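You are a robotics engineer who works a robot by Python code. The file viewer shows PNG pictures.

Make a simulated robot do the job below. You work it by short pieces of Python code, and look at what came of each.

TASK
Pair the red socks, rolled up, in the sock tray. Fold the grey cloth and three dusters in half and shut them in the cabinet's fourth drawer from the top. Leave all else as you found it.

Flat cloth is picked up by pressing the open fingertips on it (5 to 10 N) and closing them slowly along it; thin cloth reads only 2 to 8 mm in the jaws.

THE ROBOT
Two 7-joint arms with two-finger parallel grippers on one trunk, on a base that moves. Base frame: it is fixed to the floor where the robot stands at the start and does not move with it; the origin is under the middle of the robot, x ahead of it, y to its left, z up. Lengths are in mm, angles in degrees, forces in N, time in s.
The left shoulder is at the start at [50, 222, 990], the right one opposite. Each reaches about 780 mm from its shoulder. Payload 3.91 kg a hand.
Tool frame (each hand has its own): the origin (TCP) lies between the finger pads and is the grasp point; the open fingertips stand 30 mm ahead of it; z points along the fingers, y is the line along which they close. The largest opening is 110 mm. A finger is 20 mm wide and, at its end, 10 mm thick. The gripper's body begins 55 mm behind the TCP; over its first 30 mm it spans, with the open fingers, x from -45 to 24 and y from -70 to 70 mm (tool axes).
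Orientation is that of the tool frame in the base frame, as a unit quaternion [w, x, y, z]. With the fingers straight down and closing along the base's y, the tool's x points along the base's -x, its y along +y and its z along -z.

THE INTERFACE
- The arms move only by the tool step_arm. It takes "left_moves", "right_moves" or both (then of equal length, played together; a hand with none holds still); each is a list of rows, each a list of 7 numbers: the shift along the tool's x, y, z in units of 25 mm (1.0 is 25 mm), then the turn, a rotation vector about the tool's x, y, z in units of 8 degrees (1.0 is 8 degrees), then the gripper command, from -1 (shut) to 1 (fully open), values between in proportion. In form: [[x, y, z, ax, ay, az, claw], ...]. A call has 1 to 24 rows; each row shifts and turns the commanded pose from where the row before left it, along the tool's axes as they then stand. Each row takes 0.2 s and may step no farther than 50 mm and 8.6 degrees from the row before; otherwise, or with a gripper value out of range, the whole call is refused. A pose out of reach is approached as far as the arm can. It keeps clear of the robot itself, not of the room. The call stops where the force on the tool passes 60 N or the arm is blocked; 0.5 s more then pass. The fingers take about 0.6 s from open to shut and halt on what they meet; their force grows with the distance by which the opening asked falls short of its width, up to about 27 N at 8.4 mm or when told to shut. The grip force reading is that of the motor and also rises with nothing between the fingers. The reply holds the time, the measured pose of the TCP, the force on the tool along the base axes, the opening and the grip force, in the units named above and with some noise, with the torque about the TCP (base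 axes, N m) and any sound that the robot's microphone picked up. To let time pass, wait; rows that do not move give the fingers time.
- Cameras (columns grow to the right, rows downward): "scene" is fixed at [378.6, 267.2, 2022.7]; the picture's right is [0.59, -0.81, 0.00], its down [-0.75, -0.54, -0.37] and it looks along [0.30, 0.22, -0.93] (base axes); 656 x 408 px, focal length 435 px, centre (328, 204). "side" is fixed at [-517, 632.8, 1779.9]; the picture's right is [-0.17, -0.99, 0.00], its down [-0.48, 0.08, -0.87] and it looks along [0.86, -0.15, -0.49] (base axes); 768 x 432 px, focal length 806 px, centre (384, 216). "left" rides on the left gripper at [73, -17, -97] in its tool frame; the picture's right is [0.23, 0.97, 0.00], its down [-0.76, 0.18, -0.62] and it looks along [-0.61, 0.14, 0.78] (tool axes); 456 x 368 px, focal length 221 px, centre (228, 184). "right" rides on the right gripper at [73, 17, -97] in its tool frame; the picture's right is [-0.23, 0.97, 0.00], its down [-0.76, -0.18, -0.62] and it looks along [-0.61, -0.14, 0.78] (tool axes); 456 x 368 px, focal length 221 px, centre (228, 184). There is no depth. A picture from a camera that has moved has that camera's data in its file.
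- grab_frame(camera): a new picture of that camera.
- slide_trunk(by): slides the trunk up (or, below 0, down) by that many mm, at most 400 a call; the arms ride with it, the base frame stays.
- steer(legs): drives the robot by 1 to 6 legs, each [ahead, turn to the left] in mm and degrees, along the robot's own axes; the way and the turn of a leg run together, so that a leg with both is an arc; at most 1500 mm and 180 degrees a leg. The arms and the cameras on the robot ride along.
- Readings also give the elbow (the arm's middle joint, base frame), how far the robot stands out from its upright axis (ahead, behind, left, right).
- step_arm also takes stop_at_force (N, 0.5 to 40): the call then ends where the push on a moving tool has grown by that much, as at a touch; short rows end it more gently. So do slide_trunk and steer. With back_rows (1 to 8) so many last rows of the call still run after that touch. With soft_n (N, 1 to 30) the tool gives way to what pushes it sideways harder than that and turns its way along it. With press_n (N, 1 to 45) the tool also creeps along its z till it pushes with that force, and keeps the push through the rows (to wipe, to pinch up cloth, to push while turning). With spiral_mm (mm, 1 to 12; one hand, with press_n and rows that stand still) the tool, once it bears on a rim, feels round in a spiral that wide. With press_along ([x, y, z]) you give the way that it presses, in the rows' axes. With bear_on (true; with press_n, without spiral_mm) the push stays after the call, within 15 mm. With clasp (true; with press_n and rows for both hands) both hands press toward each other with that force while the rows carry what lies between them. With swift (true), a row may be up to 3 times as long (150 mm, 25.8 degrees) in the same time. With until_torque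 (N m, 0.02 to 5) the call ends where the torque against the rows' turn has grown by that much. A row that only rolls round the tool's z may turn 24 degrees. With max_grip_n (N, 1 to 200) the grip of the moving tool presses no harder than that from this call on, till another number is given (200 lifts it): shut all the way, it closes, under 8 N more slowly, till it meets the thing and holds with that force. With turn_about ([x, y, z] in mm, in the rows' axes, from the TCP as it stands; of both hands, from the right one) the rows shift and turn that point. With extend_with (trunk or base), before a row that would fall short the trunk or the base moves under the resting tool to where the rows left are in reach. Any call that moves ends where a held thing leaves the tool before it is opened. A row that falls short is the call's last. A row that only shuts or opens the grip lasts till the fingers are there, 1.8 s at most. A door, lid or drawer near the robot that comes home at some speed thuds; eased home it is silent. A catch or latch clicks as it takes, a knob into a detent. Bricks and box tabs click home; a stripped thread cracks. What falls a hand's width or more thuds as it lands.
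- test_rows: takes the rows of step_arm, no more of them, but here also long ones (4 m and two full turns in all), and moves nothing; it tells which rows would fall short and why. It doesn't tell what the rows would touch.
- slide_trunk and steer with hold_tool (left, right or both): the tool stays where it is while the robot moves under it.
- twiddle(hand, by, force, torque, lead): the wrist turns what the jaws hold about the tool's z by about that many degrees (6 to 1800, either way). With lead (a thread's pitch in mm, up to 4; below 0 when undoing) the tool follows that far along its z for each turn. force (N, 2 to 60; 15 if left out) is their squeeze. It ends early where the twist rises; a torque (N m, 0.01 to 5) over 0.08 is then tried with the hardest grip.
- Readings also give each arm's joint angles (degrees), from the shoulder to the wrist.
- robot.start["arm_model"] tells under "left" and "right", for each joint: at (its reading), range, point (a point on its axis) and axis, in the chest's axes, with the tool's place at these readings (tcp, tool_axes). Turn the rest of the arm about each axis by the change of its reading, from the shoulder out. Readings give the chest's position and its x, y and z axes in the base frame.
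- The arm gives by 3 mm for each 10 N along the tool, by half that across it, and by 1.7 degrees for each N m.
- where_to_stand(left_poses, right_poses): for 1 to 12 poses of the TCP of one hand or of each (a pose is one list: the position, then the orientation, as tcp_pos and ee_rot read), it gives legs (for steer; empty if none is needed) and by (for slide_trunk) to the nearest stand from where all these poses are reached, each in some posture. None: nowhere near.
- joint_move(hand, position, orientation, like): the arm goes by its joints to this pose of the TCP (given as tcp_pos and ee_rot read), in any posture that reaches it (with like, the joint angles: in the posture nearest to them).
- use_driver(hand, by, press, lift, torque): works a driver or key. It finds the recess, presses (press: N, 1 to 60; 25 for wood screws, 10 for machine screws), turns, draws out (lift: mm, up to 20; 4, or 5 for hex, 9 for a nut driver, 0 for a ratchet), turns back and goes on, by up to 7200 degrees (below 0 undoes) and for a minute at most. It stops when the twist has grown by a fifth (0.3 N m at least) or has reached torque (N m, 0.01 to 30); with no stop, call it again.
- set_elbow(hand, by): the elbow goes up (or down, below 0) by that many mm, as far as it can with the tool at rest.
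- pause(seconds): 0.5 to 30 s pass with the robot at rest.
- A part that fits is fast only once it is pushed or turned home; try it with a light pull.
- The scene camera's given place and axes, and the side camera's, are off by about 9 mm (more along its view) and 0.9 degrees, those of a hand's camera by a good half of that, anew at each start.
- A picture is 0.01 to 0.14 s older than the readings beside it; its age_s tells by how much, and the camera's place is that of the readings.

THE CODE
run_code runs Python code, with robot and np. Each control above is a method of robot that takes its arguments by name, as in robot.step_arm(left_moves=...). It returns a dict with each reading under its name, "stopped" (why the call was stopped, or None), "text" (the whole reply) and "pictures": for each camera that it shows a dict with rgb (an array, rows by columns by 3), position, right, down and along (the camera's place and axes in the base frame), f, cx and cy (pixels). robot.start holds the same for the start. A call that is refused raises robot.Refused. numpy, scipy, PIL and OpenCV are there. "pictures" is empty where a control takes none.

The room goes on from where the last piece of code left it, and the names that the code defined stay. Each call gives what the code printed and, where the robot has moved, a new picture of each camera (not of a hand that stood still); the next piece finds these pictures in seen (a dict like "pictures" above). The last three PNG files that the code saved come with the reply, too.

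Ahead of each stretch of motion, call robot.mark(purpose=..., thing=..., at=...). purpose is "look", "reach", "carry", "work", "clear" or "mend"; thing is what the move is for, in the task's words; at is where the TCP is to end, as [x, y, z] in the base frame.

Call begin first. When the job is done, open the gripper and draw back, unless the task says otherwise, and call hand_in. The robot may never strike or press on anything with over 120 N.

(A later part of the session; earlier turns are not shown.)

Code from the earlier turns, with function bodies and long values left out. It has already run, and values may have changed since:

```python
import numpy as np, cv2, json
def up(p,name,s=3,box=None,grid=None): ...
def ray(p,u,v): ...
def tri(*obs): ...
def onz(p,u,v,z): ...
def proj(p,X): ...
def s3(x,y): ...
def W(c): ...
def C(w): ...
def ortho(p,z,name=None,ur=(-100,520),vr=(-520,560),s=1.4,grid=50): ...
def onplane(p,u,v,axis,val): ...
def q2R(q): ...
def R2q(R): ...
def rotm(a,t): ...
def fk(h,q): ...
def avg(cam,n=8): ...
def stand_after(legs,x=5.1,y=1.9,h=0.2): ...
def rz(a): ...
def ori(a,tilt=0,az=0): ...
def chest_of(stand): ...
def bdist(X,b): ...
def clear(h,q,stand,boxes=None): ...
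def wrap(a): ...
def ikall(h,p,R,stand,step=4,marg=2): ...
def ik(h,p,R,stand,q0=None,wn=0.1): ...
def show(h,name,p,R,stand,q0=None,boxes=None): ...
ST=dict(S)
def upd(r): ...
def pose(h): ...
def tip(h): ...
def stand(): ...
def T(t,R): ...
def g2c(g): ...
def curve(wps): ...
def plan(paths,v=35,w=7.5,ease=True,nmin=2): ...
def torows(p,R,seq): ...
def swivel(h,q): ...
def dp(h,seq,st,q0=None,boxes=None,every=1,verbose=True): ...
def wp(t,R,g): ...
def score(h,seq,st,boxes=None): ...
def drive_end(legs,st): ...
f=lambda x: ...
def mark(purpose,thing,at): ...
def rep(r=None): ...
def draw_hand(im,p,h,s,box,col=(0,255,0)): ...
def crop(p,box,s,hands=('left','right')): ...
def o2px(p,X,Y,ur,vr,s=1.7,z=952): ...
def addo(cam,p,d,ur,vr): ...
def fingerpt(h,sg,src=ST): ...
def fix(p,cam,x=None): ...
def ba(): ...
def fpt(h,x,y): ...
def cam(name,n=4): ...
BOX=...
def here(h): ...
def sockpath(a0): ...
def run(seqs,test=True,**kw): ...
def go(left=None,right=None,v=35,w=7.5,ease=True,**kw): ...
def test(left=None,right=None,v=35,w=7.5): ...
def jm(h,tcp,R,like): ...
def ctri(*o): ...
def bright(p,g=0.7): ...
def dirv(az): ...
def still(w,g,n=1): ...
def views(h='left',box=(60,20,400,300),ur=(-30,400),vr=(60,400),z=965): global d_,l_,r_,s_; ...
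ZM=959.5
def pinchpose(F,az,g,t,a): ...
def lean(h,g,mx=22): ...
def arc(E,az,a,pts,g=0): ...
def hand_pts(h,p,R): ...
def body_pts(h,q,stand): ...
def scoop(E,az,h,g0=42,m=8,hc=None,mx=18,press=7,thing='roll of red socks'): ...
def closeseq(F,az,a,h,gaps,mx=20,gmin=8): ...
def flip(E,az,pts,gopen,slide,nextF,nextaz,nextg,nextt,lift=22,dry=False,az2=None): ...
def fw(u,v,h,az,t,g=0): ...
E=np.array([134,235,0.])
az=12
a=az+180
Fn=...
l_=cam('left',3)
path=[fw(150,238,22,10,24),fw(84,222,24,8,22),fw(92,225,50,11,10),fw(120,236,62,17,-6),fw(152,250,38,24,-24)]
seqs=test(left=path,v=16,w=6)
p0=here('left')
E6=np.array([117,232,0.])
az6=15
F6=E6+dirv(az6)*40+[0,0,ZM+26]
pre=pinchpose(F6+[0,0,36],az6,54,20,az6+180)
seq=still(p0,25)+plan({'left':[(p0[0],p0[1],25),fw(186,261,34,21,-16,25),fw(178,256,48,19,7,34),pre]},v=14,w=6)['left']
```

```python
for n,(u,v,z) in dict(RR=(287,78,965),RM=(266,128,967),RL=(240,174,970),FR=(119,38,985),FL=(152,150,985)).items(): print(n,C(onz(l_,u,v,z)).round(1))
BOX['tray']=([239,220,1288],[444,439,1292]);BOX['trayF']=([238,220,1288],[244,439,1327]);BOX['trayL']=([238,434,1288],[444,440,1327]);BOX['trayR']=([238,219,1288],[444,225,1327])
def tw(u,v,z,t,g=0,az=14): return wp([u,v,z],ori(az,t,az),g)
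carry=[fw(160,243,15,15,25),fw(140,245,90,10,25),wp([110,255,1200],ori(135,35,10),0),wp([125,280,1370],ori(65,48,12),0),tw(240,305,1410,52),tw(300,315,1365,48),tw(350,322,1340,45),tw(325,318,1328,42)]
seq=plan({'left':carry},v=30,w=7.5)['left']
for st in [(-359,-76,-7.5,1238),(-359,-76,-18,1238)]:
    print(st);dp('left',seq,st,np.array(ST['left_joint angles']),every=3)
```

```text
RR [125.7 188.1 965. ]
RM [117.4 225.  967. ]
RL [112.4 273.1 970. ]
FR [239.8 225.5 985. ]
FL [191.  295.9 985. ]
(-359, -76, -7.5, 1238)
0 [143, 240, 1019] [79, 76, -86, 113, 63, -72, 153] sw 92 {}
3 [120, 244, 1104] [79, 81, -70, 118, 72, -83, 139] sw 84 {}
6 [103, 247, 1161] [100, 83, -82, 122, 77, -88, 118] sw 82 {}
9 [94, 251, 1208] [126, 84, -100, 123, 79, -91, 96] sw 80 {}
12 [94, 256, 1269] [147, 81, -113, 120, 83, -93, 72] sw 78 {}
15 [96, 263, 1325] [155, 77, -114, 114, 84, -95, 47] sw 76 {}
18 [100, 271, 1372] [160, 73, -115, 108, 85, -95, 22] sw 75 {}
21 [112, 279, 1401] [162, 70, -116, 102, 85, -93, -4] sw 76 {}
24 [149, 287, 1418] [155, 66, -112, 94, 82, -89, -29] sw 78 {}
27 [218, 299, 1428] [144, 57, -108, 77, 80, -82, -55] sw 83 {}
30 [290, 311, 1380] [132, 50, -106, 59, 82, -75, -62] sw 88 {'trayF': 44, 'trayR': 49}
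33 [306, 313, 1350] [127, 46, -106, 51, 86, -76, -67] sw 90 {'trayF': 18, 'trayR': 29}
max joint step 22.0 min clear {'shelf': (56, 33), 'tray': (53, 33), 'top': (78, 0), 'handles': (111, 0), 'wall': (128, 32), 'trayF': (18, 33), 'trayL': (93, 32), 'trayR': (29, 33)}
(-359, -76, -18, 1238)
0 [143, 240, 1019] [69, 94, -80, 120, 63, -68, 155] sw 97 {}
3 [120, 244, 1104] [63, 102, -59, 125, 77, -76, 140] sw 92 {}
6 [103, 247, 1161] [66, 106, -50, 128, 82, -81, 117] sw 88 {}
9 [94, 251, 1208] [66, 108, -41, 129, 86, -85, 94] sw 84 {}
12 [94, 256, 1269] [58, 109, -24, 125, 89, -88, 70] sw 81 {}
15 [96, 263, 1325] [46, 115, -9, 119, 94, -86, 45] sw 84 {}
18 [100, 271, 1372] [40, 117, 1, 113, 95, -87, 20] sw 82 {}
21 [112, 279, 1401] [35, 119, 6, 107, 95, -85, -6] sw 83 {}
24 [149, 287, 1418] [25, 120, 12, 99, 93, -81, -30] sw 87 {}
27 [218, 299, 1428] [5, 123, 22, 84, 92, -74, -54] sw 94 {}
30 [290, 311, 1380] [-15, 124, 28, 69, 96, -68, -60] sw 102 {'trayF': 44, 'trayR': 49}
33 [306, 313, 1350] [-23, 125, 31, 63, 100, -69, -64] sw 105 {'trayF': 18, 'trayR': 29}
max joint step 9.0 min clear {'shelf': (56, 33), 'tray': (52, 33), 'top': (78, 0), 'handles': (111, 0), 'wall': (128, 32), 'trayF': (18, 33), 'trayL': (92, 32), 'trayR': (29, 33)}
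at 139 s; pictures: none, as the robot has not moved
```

```python
E=np.array([116,233,0.]);az=12;a=az+180
Fn=scoop(E,az,25,g0=57,m=10,mx=23)
if ST['left_wrist_force'][2]<4.5:
    r=robot.step_arm(left_moves=[[0,0,0,0,0,0,g2c(57)]]*3,press_n=7);rep(r);p,R=pose('left');Fn=tip('left')-R[:,1]*57/2
l_=cam('left',3);up(l_,'b.png',4,(60,20,400,300),20)
mark('reach','roll of red socks',pose('left')[0])
r=run({'left':closeseq(Fn,az,a,25,[51,45,39,33,27,21,14,0,0],27,19)},press_n=7)
l_=cam('left',3);up(l_,'c.png',4,(60,20,400,300),20)
```

```text
stopped: None | t 140.7 | sound None
["left joints allow a turn about the tool's z of: [320.0, -20.0]"]
l tip [136.8, 238.0, 975.1] z [0.37, 0.08, -0.93] y [-0.91, -0.19, -0.38] F [-0.9, 1.4, 3.7] gap 55.4 0.1 q [86, 78, -88, 116, 69, -77, 150] el [-161, 412, 1187]
r tip [-79.9, -479.9, 1120.2] z [0.0, -0.0, -1.0] y [-0.94, 0.34, -0.0] F [0.5, 1.6, 0.3] gap 110.2 0.1 q [141, 80, -116, 116, 109, -108, -40] el [-325, -597, 1242]
stand [-359.2, -76.1, -7.5, 1192.0]
stopped: None | t 141.7 | sound None
["left joints allow a turn about the tool's z of: [320.0, -20.0]"]
l tip [136.7, 237.8, 974.3] z [0.37, 0.08, -0.93] y [-0.91, -0.19, -0.38] F [-2.7, 2.0, 7.9] gap 55.4 0.2 q [86, 78, -88, 115, 69, -77, 150] el [-161, 411, 1187]
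r tip [-80.3, -480.0, 1120.2] z [0.01, -0.0, -1.0] y [-0.94, 0.34, -0.01] F [0.6, 1.7, 0.4] gap 110.2 0.1 q [141, 80, -116, 116, 109, -108, -40] el [-325, -597, 1242]
stand [-359.6, -76.2, -7.5, 1192.0]
front edge [162.5 243.3 985. ] moment [-0.14, -0.12, -0.03]
stopped: None | t 144.3 | sound None
["left joints allow a turn about the tool's z of: [320.0, -20.0]"]
l tip [155.6, 241.6, 978.9] z [0.45, 0.09, -0.89] y [-0.87, -0.19, -0.46] F [-0.3, 0.4, 7.1] gap 11.9 26.4 q [85, 78, -88, 115, 64, -74, 151] el [-161, 411, 1185]
r tip [-80.2, -479.9, 1120.1] z [0.01, -0.0, -1.0] y [-0.94, 0.34, -0.01] F [0.6, 2.1, 0.6] gap 110.2 0.1 q [141, 80, -116, 116, 109, -108, -40] el [-325, -597, 1242]
stand [-359.4, -76.1, -7.5, 1191.9]
at 145 s; pictures: scene, left, side, b.png, c.png
```

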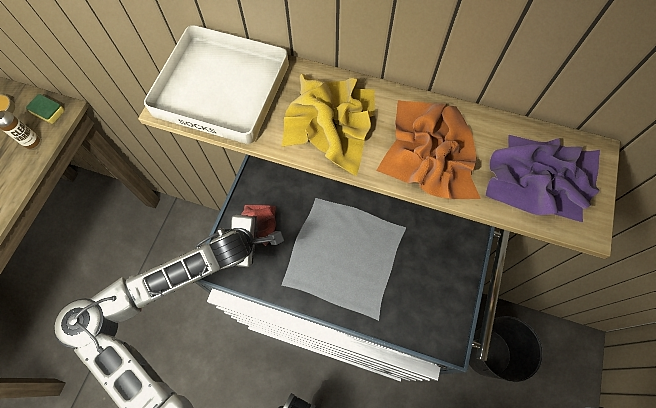

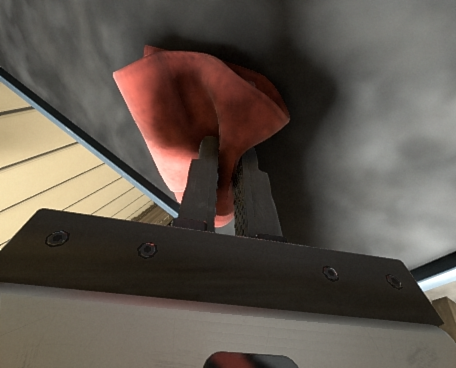

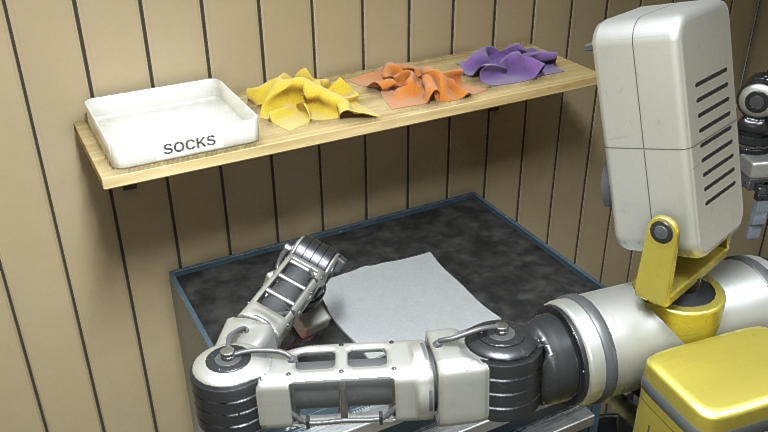

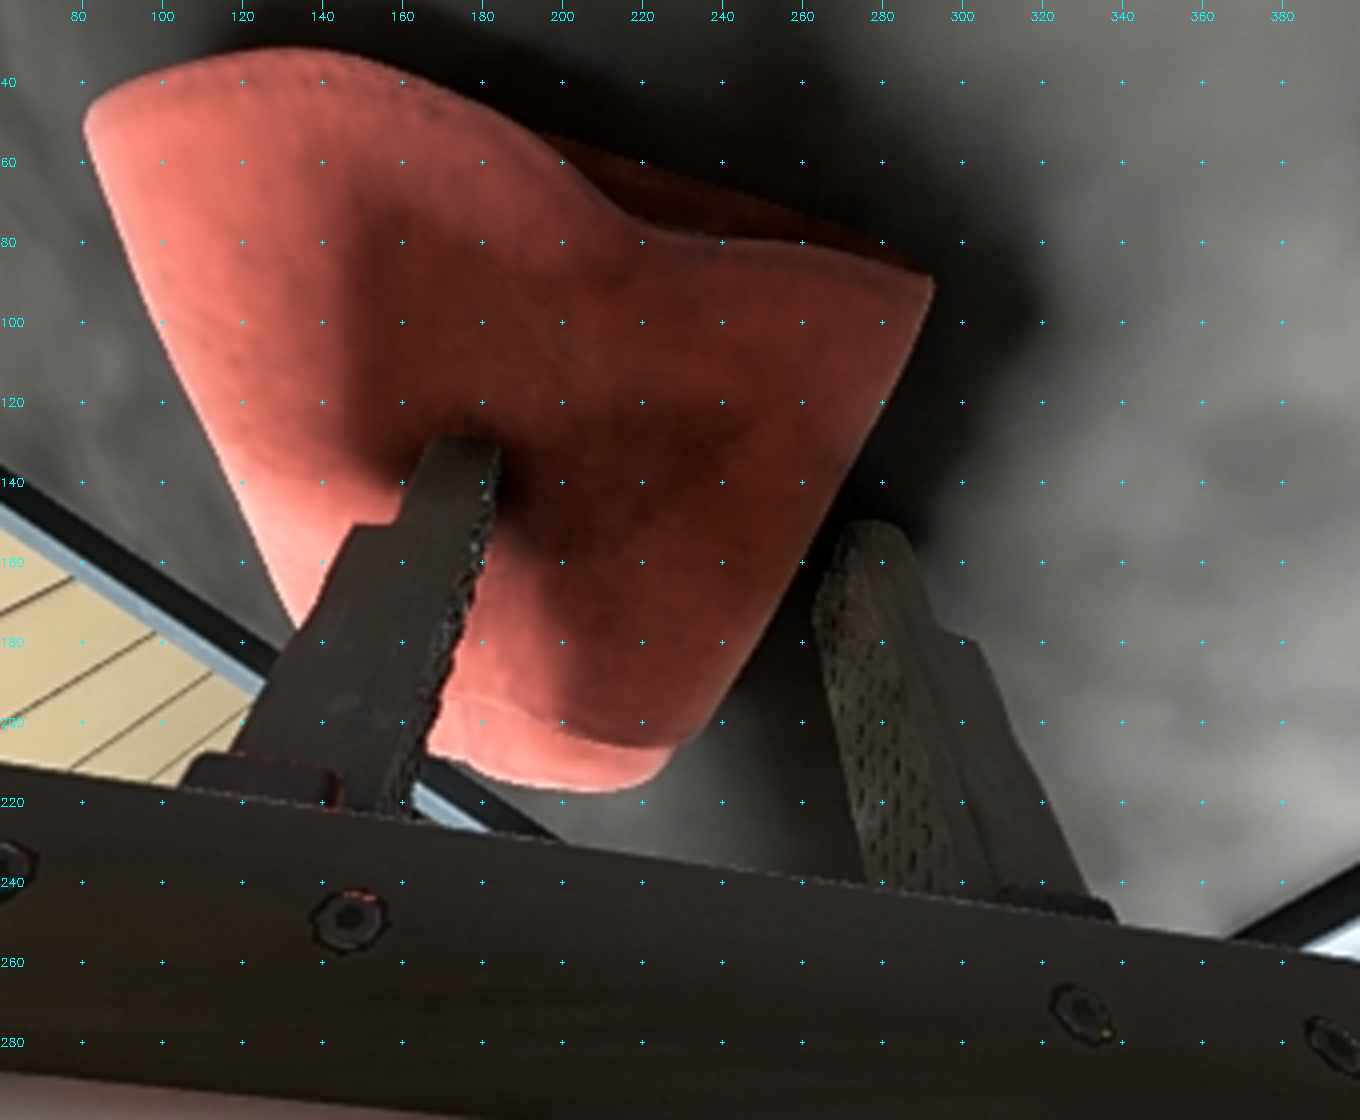

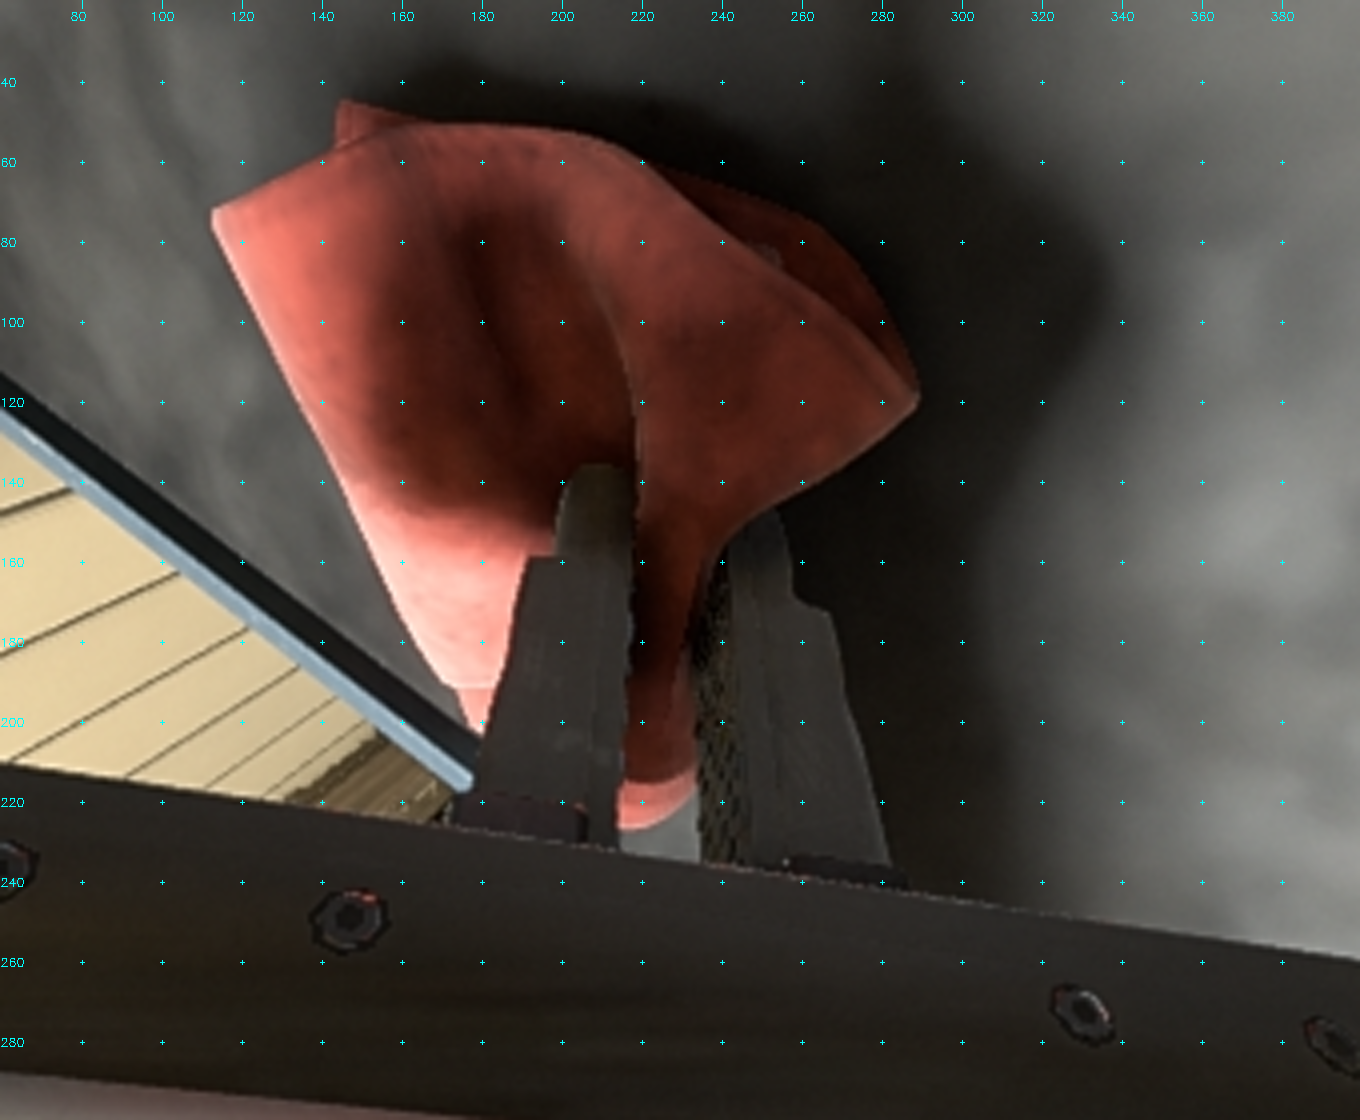

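```python
path=[wp([128,246,1100],ori(178,27,11),0),wp([108,256,1230],ori(130,36,10),0),wp([122,280,1385],ori(62,46,12),0),tw(205,298,1425,48),tw(285,312,1410,46)]
mark('carry','roll of red socks to the sock tray',path[-1][0])
rep(robot.slide_trunk(by=44))
seqs=test(left=path,v=32,w=8)
dp('left',seqs['left'],stand(),np.array(ST['left_joint angles']),verbose=False)
r=run(seqs)
s_=cam('scene',3);d_=cam('side',3);l_=cam('left',3)
up(s_,'a.png',6,(130,10,310,160),10);up(d_,'b.png',5,(70,20,310,200),10);up(l_,'c.png',4,(100,0,440,280),20)
```

```text
stopped: None | t 145.9 | sound None
l tip [155.5, 241.5, 1020.7] z [0.44, 0.09, -0.89] y [-0.87, -0.19, -0.45] F [-1.1, 0.1, 2.3] gap 11.6 26.3 q [85, 77, -88, 115, 64, -74, 151] el [-160, 411, 1228]
r tip [-79.6, -479.9, 1163.3] z [0.0, -0.0, -1.0] y [-0.94, 0.34, -0.0] F [0.9, 0.9, 1.8] gap 110.2 0.1 q [141, 80, -116, 116, 109, -108, -40] el [-325, -596, 1285]
stand [-359.0, -75.9, -7.5, 1234.6]
28 rows: every row is in reach
max joint step 12.0 min clear {'shelf': (78, 4), 'tray': (96, 4), 'top': (122, 0), 'handles': (151, 0), 'wall': (186, 27), 'trayF': (95, 4), 'trayL': (168, 27), 'trayR': (99, 5)}
stopped: None | t 153.0 | sound None
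["left joints allow a turn about the tool's z of: [100.0, -250.0]"]
l tip [285.4, 312.6, 1408.8] z [0.7, 0.17, -0.69] y [0.67, 0.17, 0.72] F [-1.9, 0.8, 2.1] gap 10.9 23.5 q [122, 46, -73, 53, 63, -93, -69] el [-71, 311, 1358]
r tip [-79.8, -479.9, 1164.1] z [0.0, -0.0, -1.0] y [-0.94, 0.34, -0.0] F [0.2, 1.4, 1.2] gap 110.2 0.1 q [141, 80, -115, 115, 109, -109, -40] el [-325, -596, 1285]
stand [-359.2, -76.0, -7.5, 1234.5]
at 155 s; pictures: scene, right, left, side, a.png, b.png, c.png
```

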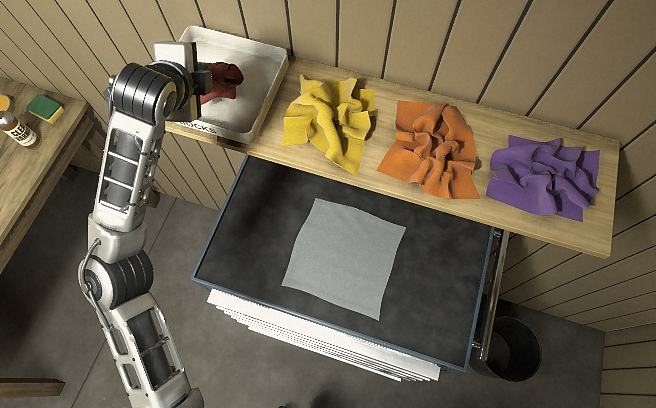

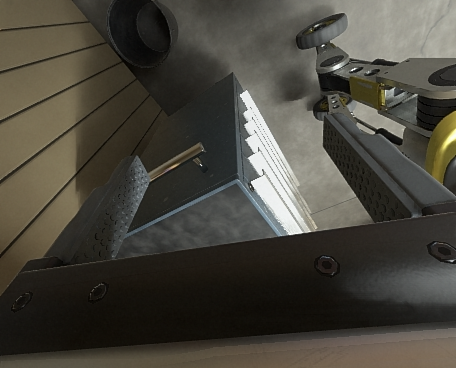

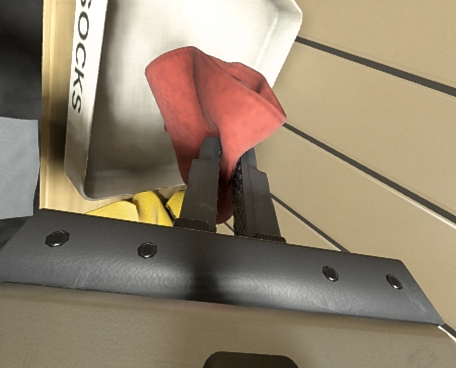

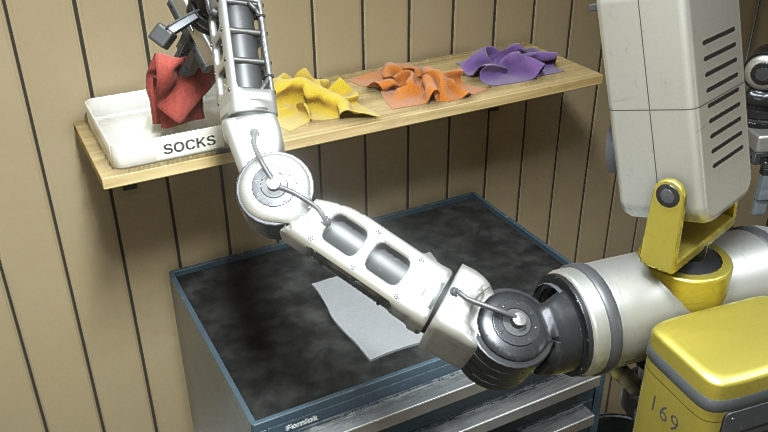

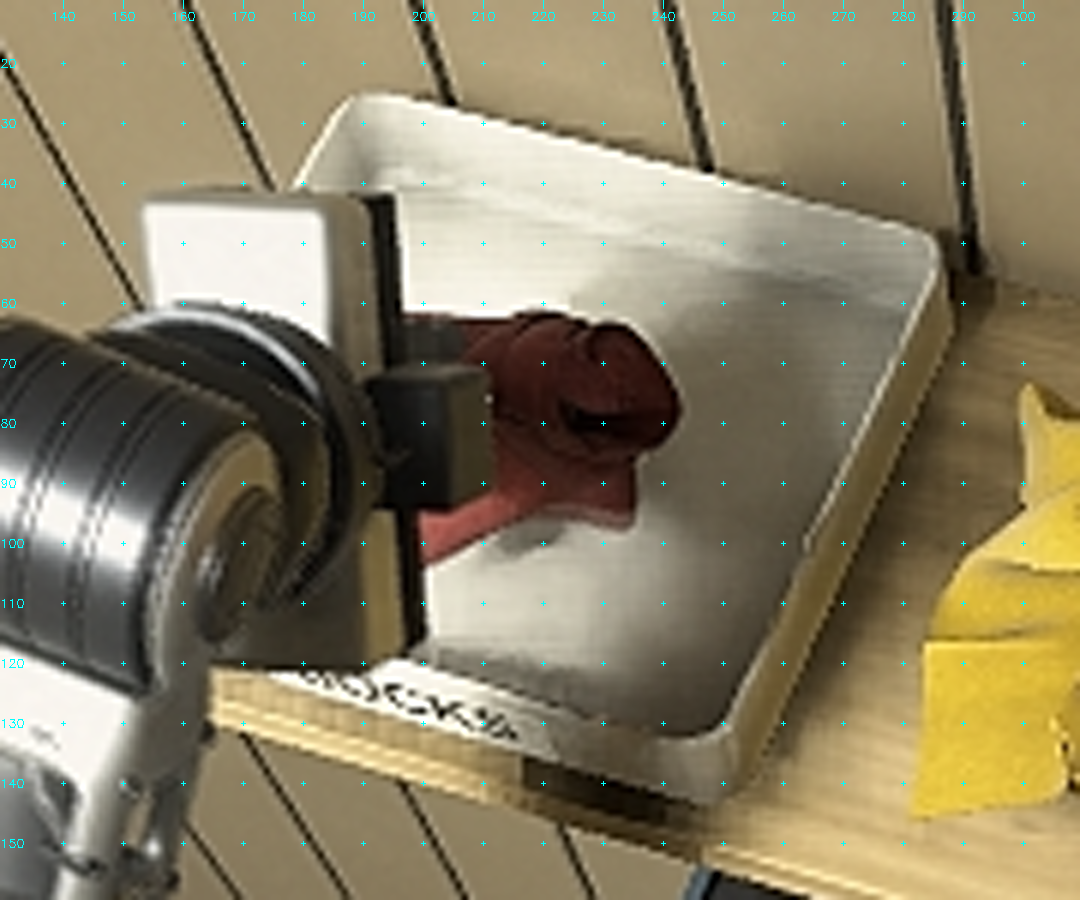

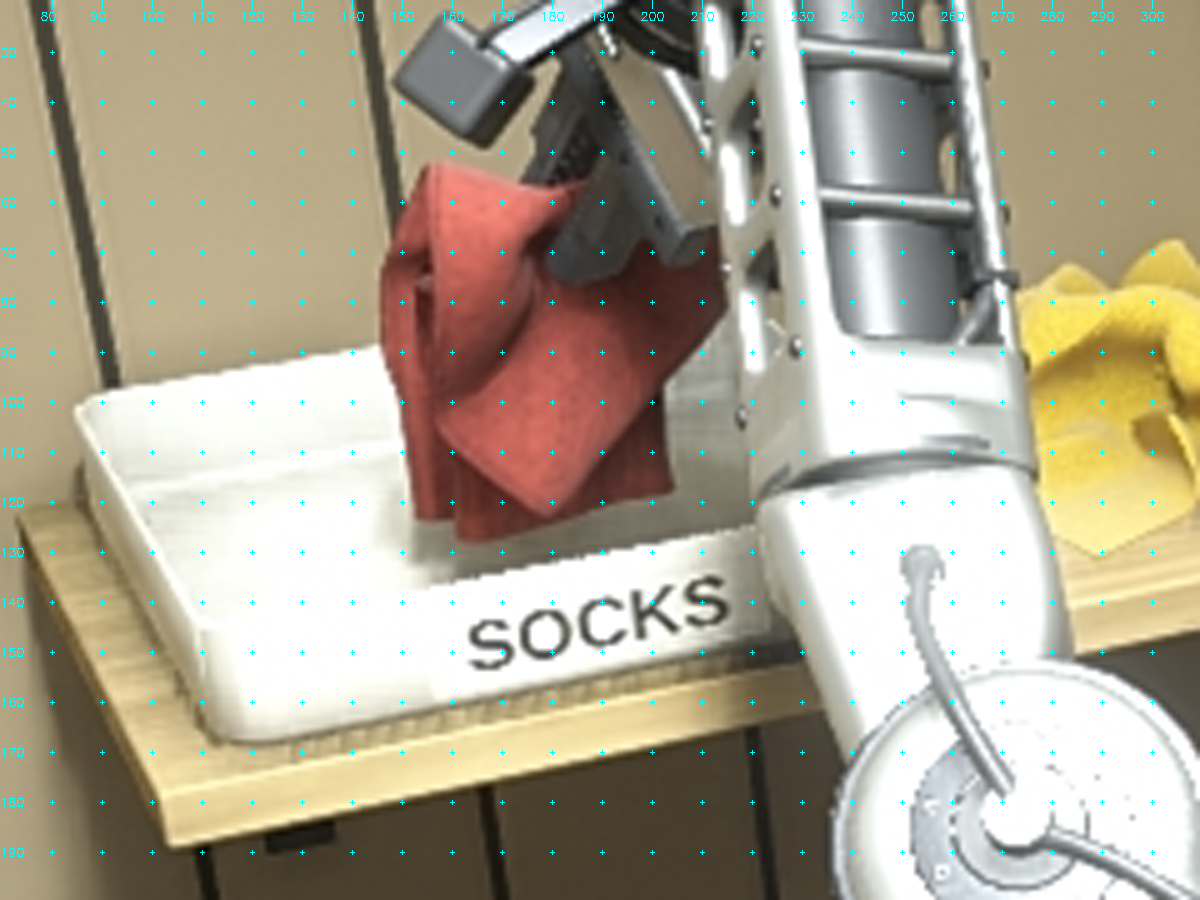

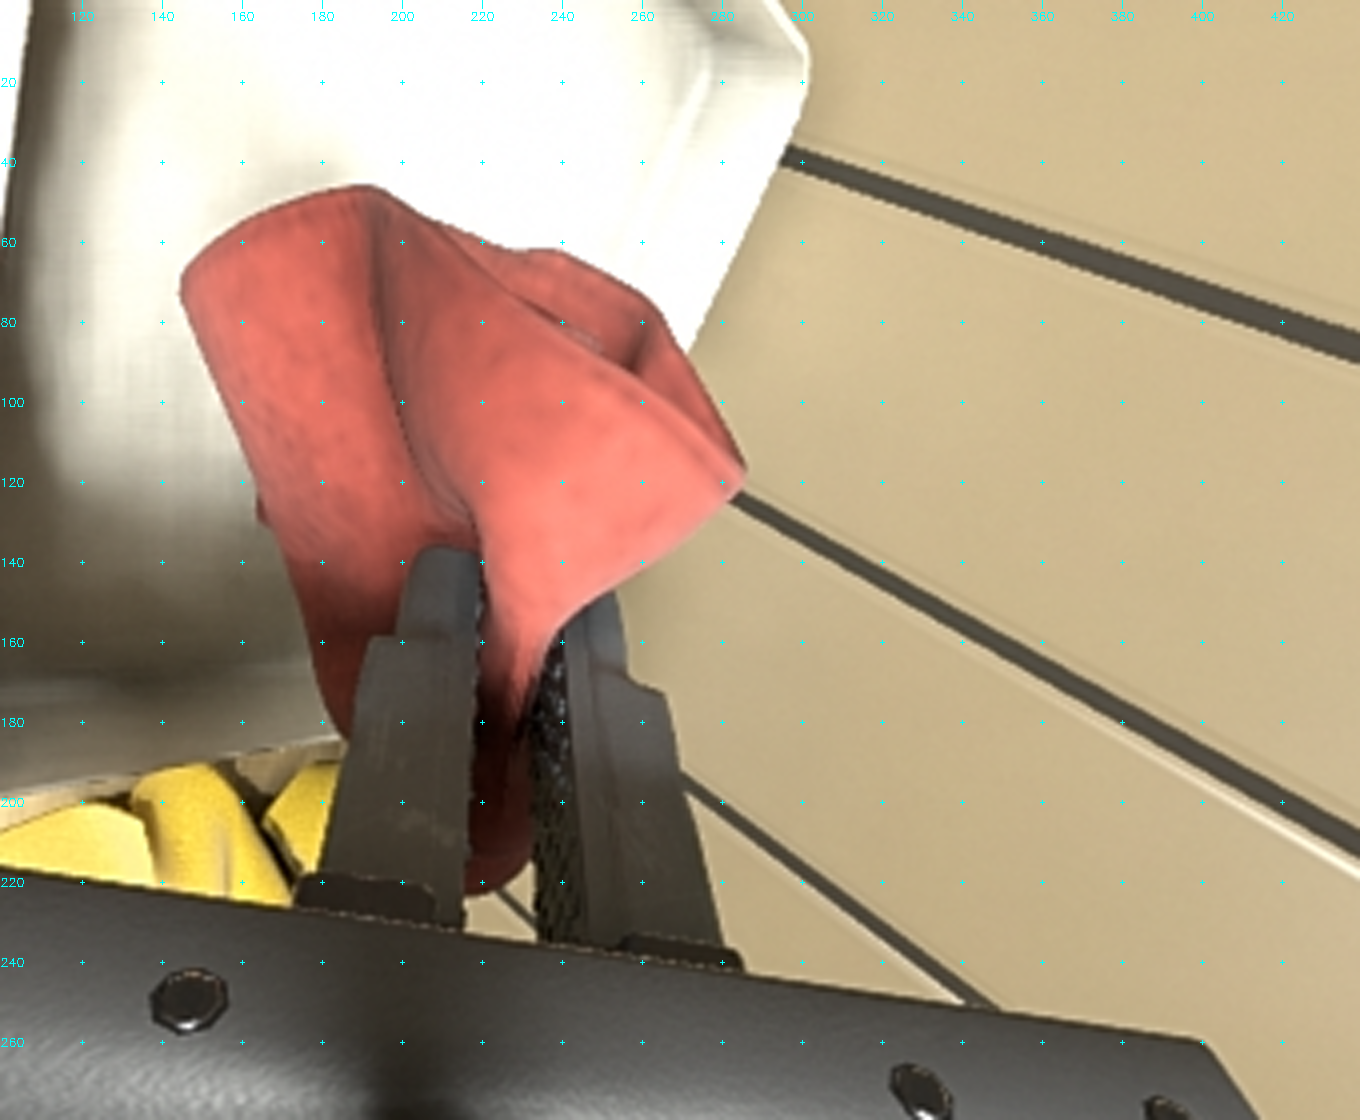

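```python
print(ctri((d_,204,118),(s_,235,97),(l_,165,128)),ctri((d_,180,123),(l_,146,70)))
print(onplane(d_,163,128,0,285),onplane(d_,153,123,0,295))
path=[tw(305,318,1384,46),tw(322,322,1364,46),tw(350,329,1343,47),tw(368,333,1332,48),tw(352,329,1326,45),tw(330,324,1325,42)]
seqs=test(left=path,v=12,w=5)
dp('left',seqs['left'],stand(),np.array(ST['left_joint angles']),every=2);
```

```text
(array([ 313.,  284., 1313.]), [0.3, 1.6, 1.8]) (array([ 265.,  333., 1331.]), [0.9, 0.9])
[ 285.   353.6 1320.6] [ 295.   365.  1327.2]
14 rows: every row is in reach
0 [269, 309, 1424] [123, 46, -76, 53, 65, -91, -69] sw 64 {}
2 [283, 313, 1406] [120, 46, -76, 51, 65, -88, -70] sw 65 {}
4 [298, 316, 1388] [118, 45, -76, 49, 65, -86, -70] sw 66 {}
6 [316, 320, 1373] [116, 44, -77, 46, 65, -82, -72] sw 67 {'trayF': 32, 'trayR': 44}
8 [335, 325, 1360] [115, 42, -78, 40, 66, -77, -74] sw 68 {'trayF': 18, 'trayR': 39}
10 [339, 326, 1348] [114, 41, -78, 39, 66, -77, -74] sw 69 {'shelf': 47, 'tray': 43, 'trayF': 9, 'trayR': 36}
12 [316, 320, 1347] [114, 44, -76, 46, 66, -83, -72] sw 67 {'tray': 48, 'trayF': 13, 'trayR': 32}
13 [311, 319, 1347] [114, 45, -76, 47, 65, -85, -71] sw 67 {'tray': 49, 'trayF': 14, 'trayR': 32}
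max joint step 4.0 min clear {'shelf': (47, 10), 'tray': (43, 10), 'top': (305, 10), 'handles': (310, 10), 'wall': (108, 9), 'trayF': (9, 10), 'trayL': (76, 10), 'trayR': (32, 12)}
at 155 s; pictures: scene, side
```

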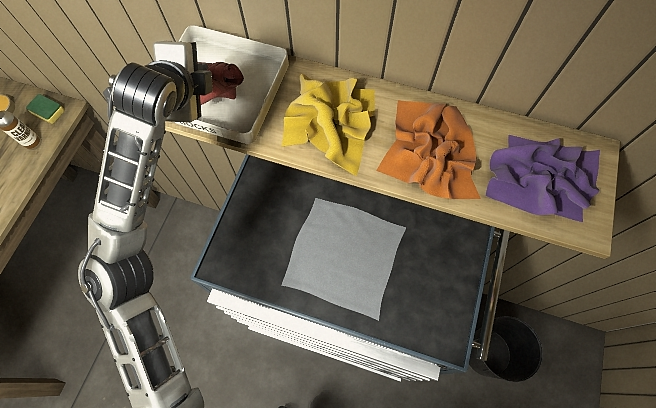

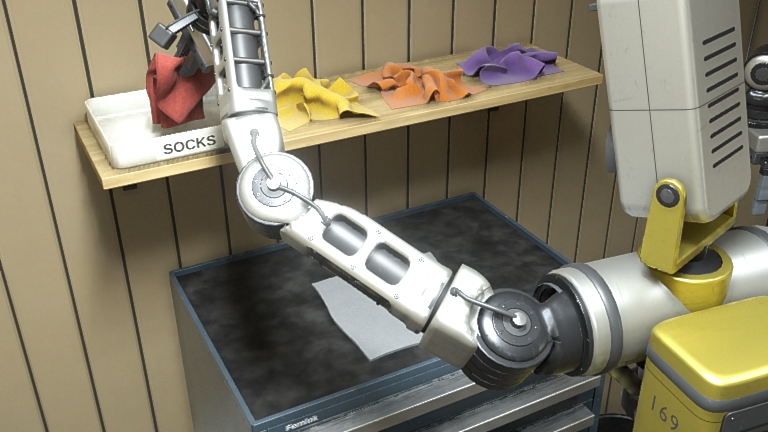

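```python
path=[tw(292,314,1394,45),tw(322,321,1371,44),tw(352,328,1350,43),tw(372,333,1336,43)]
seqs=test(left=path,v=13,w=5)
dp('left',seqs['left'],stand(),np.array(ST['left_joint angles']),verbose=False)
mark('carry','roll of red socks into the sock tray',path[-1][0])
r=run(seqs)
def trayviews():
    global s_,d_,l_
    s_=cam('scene',3);d_=cam('side',3);l_=cam('left',3)
    up(s_,'a.png',6,(130,10,310,160),10);up(d_,'b.png',5,(70,20,310,200),10);up(l_,'c.png',4,(100,0,440,280),20)
trayviews()
```

```text
11 rows: left hand would fall short: row 10 (row 10: the arm is stretched; short by 6.0 mm and 0.0 degrees; no clear posture reaches the last pose from here; it does with the base 100.0 mm ahead and 0.0 to the left; it does with the tool turned by [25.0, -10.0, 14.0] degrees about the base axes; with extend_with the robot looks for a place from which the rows are in reach)
row 9 unreachable [ 348.  327. 1361.]
NOT RUN 0 11 left hand would fall short: row 10 (row 10: the arm is stretched; short by 6.0 mm and 0.0 degrees; no clear posture reaches the last pose from here; it does with the base 100.0 mm ahead and 0.0 to the left; it does with the tool turned by [25.0, -10.0, 14.0] degrees about the base axes; with extend_with the robot looks for a place from which the rows are in reach)
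at 155 s; pictures: scene, side, a.png, b.png, c.png
```

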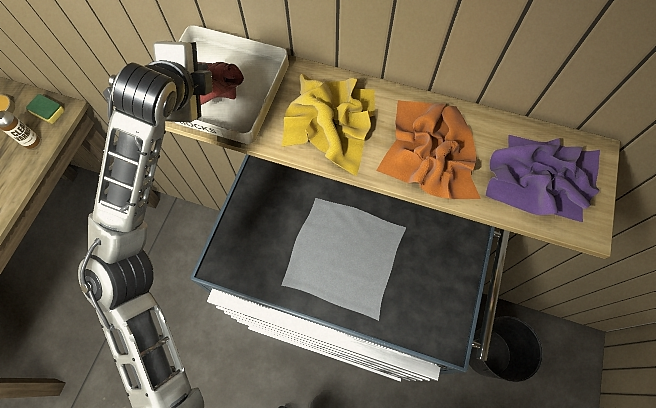

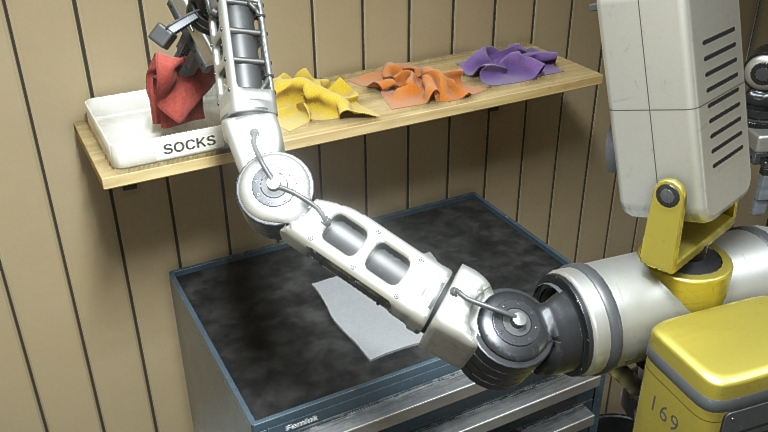

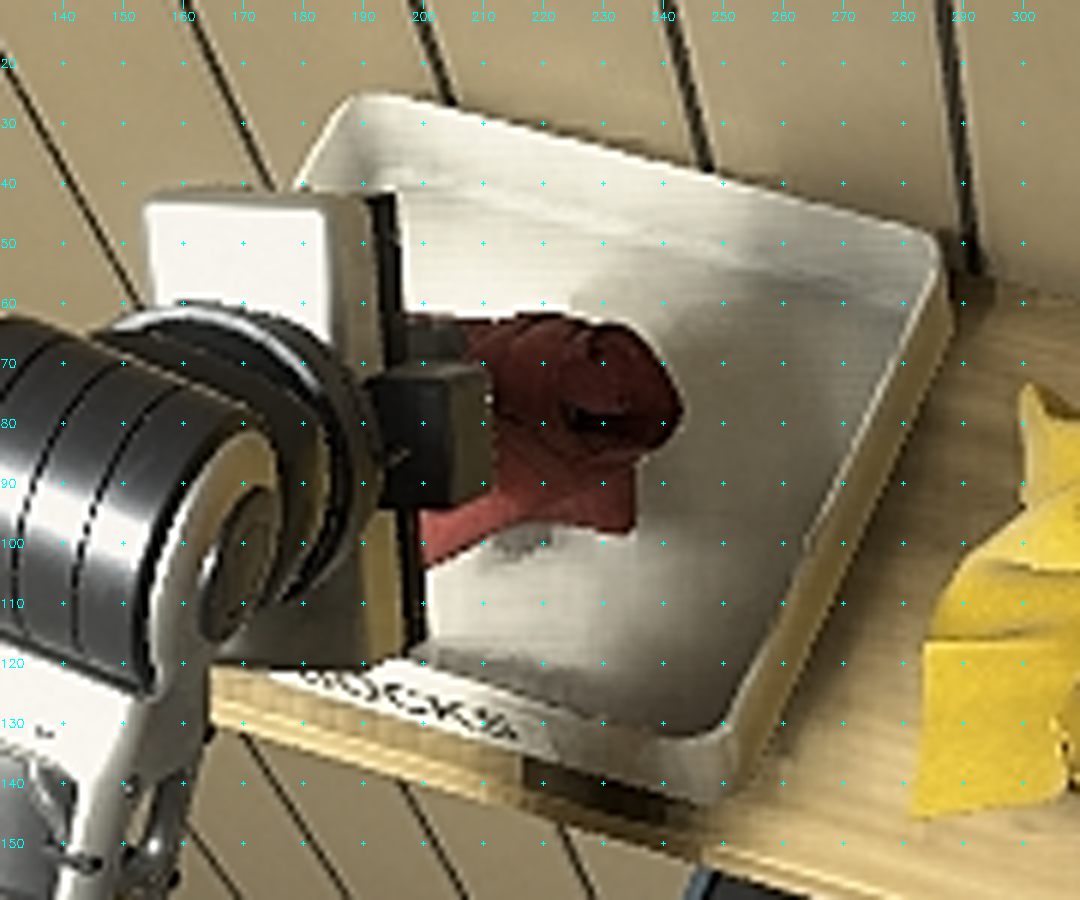

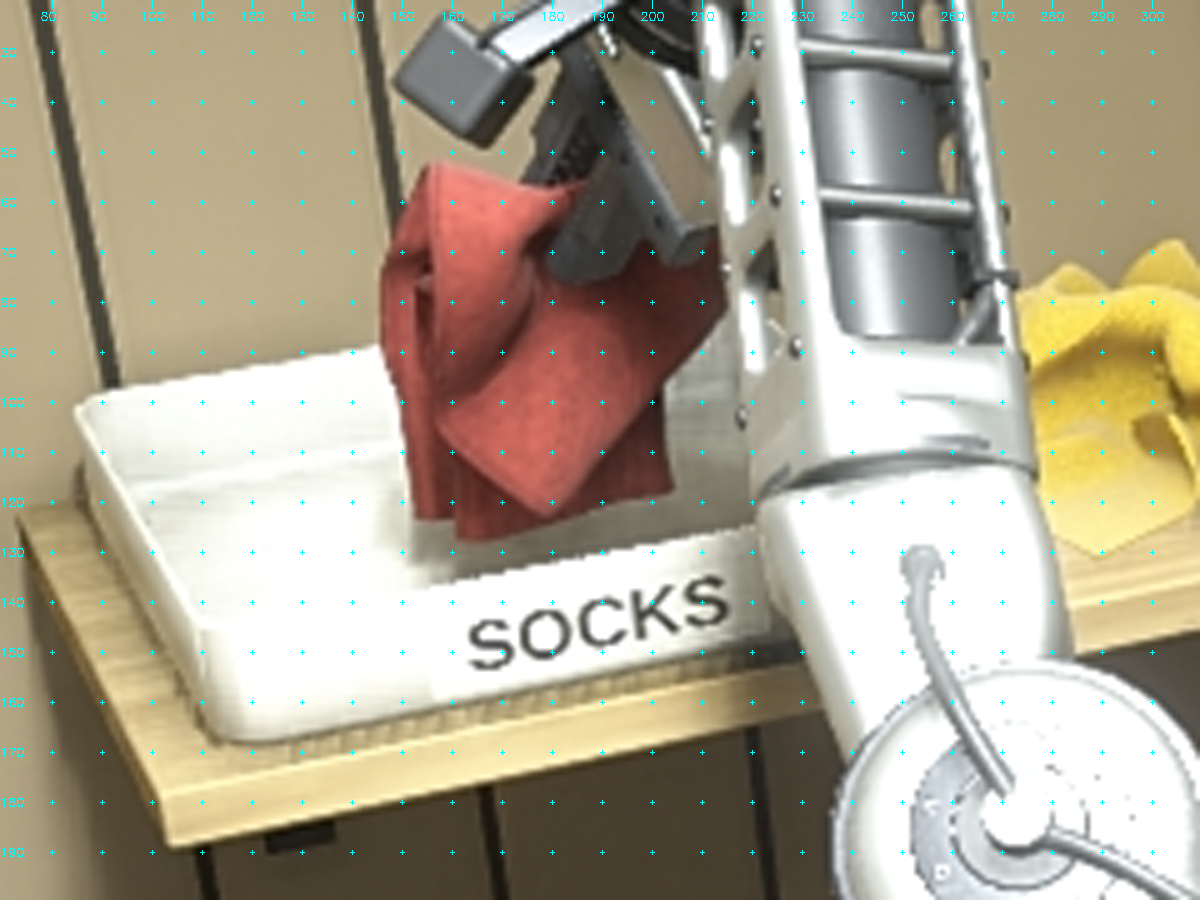

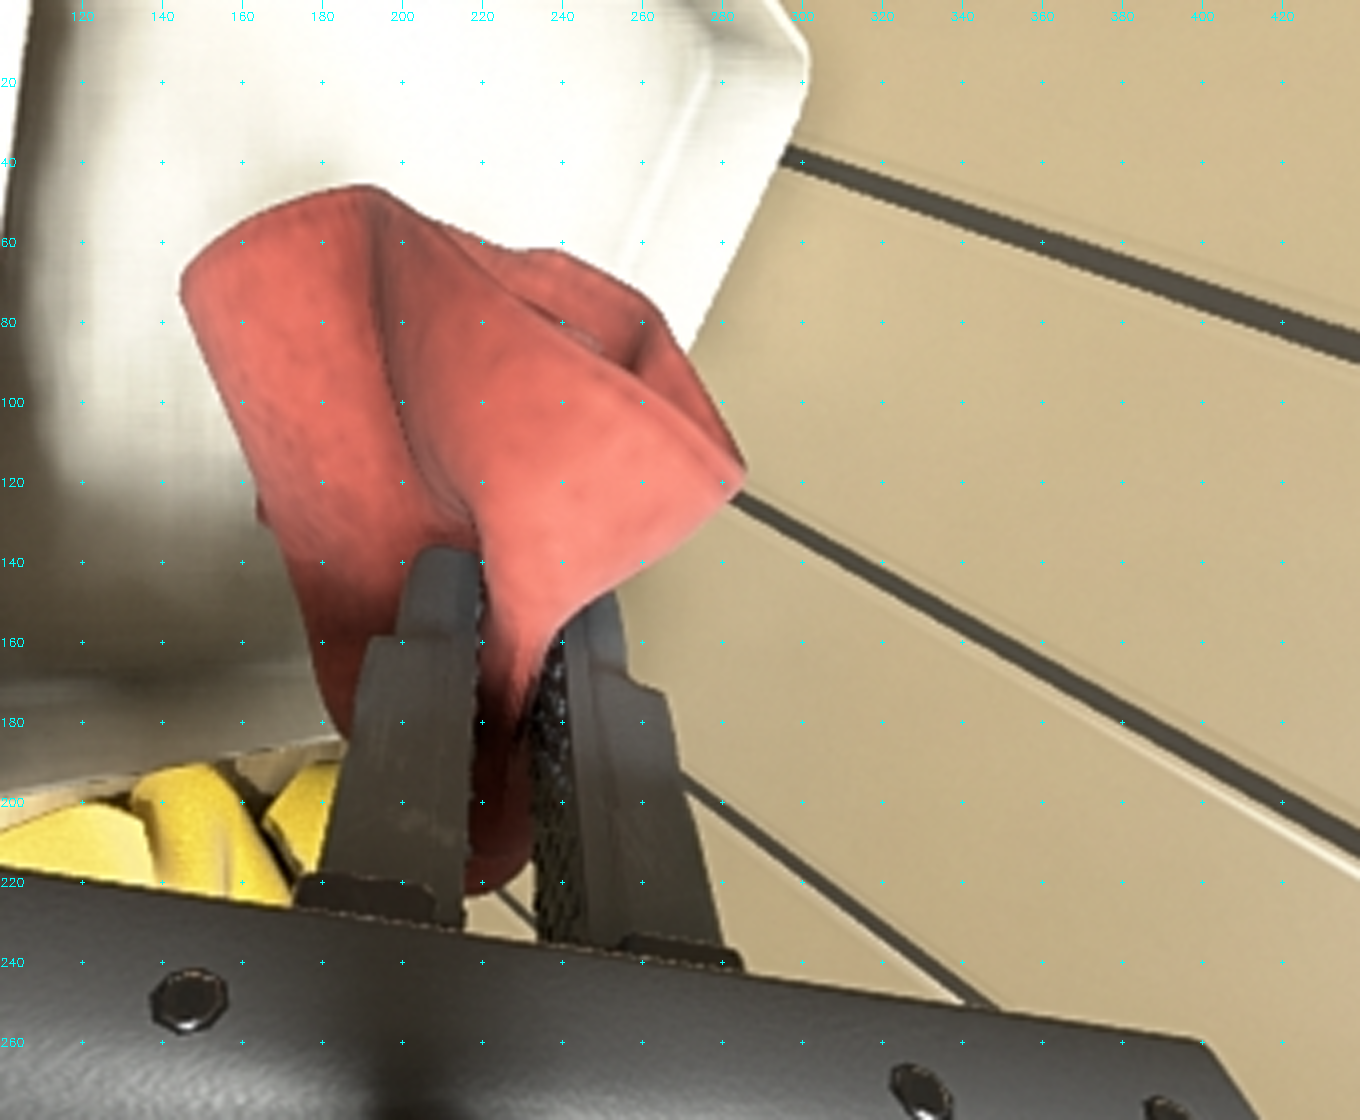

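```python
path=[tw(290,311,1394,45),tw(320,316,1371,45),tw(349,321,1351,46),tw(367,324,1338,46.5)]
seqs=test(left=path,v=13,w=5)
dp('left',seqs['left'],stand(),np.array(ST['left_joint angles']),verbose=False)
mark('carry','roll of red socks into the sock tray',path[-1][0])
r=run(seqs)
trayviews()
```

```text
10 rows: every row is in reach
max joint step 4.0 min clear {'shelf': (57, 9), 'tray': (53, 9), 'top': (310, 8), 'handles': (313, 8), 'wall': (105, 9), 'trayF': (21, 9), 'trayL': (88, 9), 'trayR': (33, 9)}
stopped: None | t 157.0 | sound None
["left joints allow a turn about the tool's z of: [90.0, -250.0]"]
l tip [366.4, 322.8, 1337.4] z [0.7, 0.17, -0.69] y [0.67, 0.16, 0.72] F [-1.7, 0.5, 4.2] gap 10.9 23.0 q [114, 37, -76, 32, 64, -77, -77] el [-36, 270, 1342]
r tip [-79.7, -479.8, 1164.1] z [0.0, -0.0, -1.0] y [-0.94, 0.34, -0.0] F [0.2, 1.5, 1.2] gap 110.2 0.0 q [141, 80, -116, 116, 109, -109, -40] el [-325, -596, 1286]
stand [-359.1, -75.9, -7.5, 1234.8]
at 157 s; pictures: scene, left, side, a.png, b.png, c.png
```

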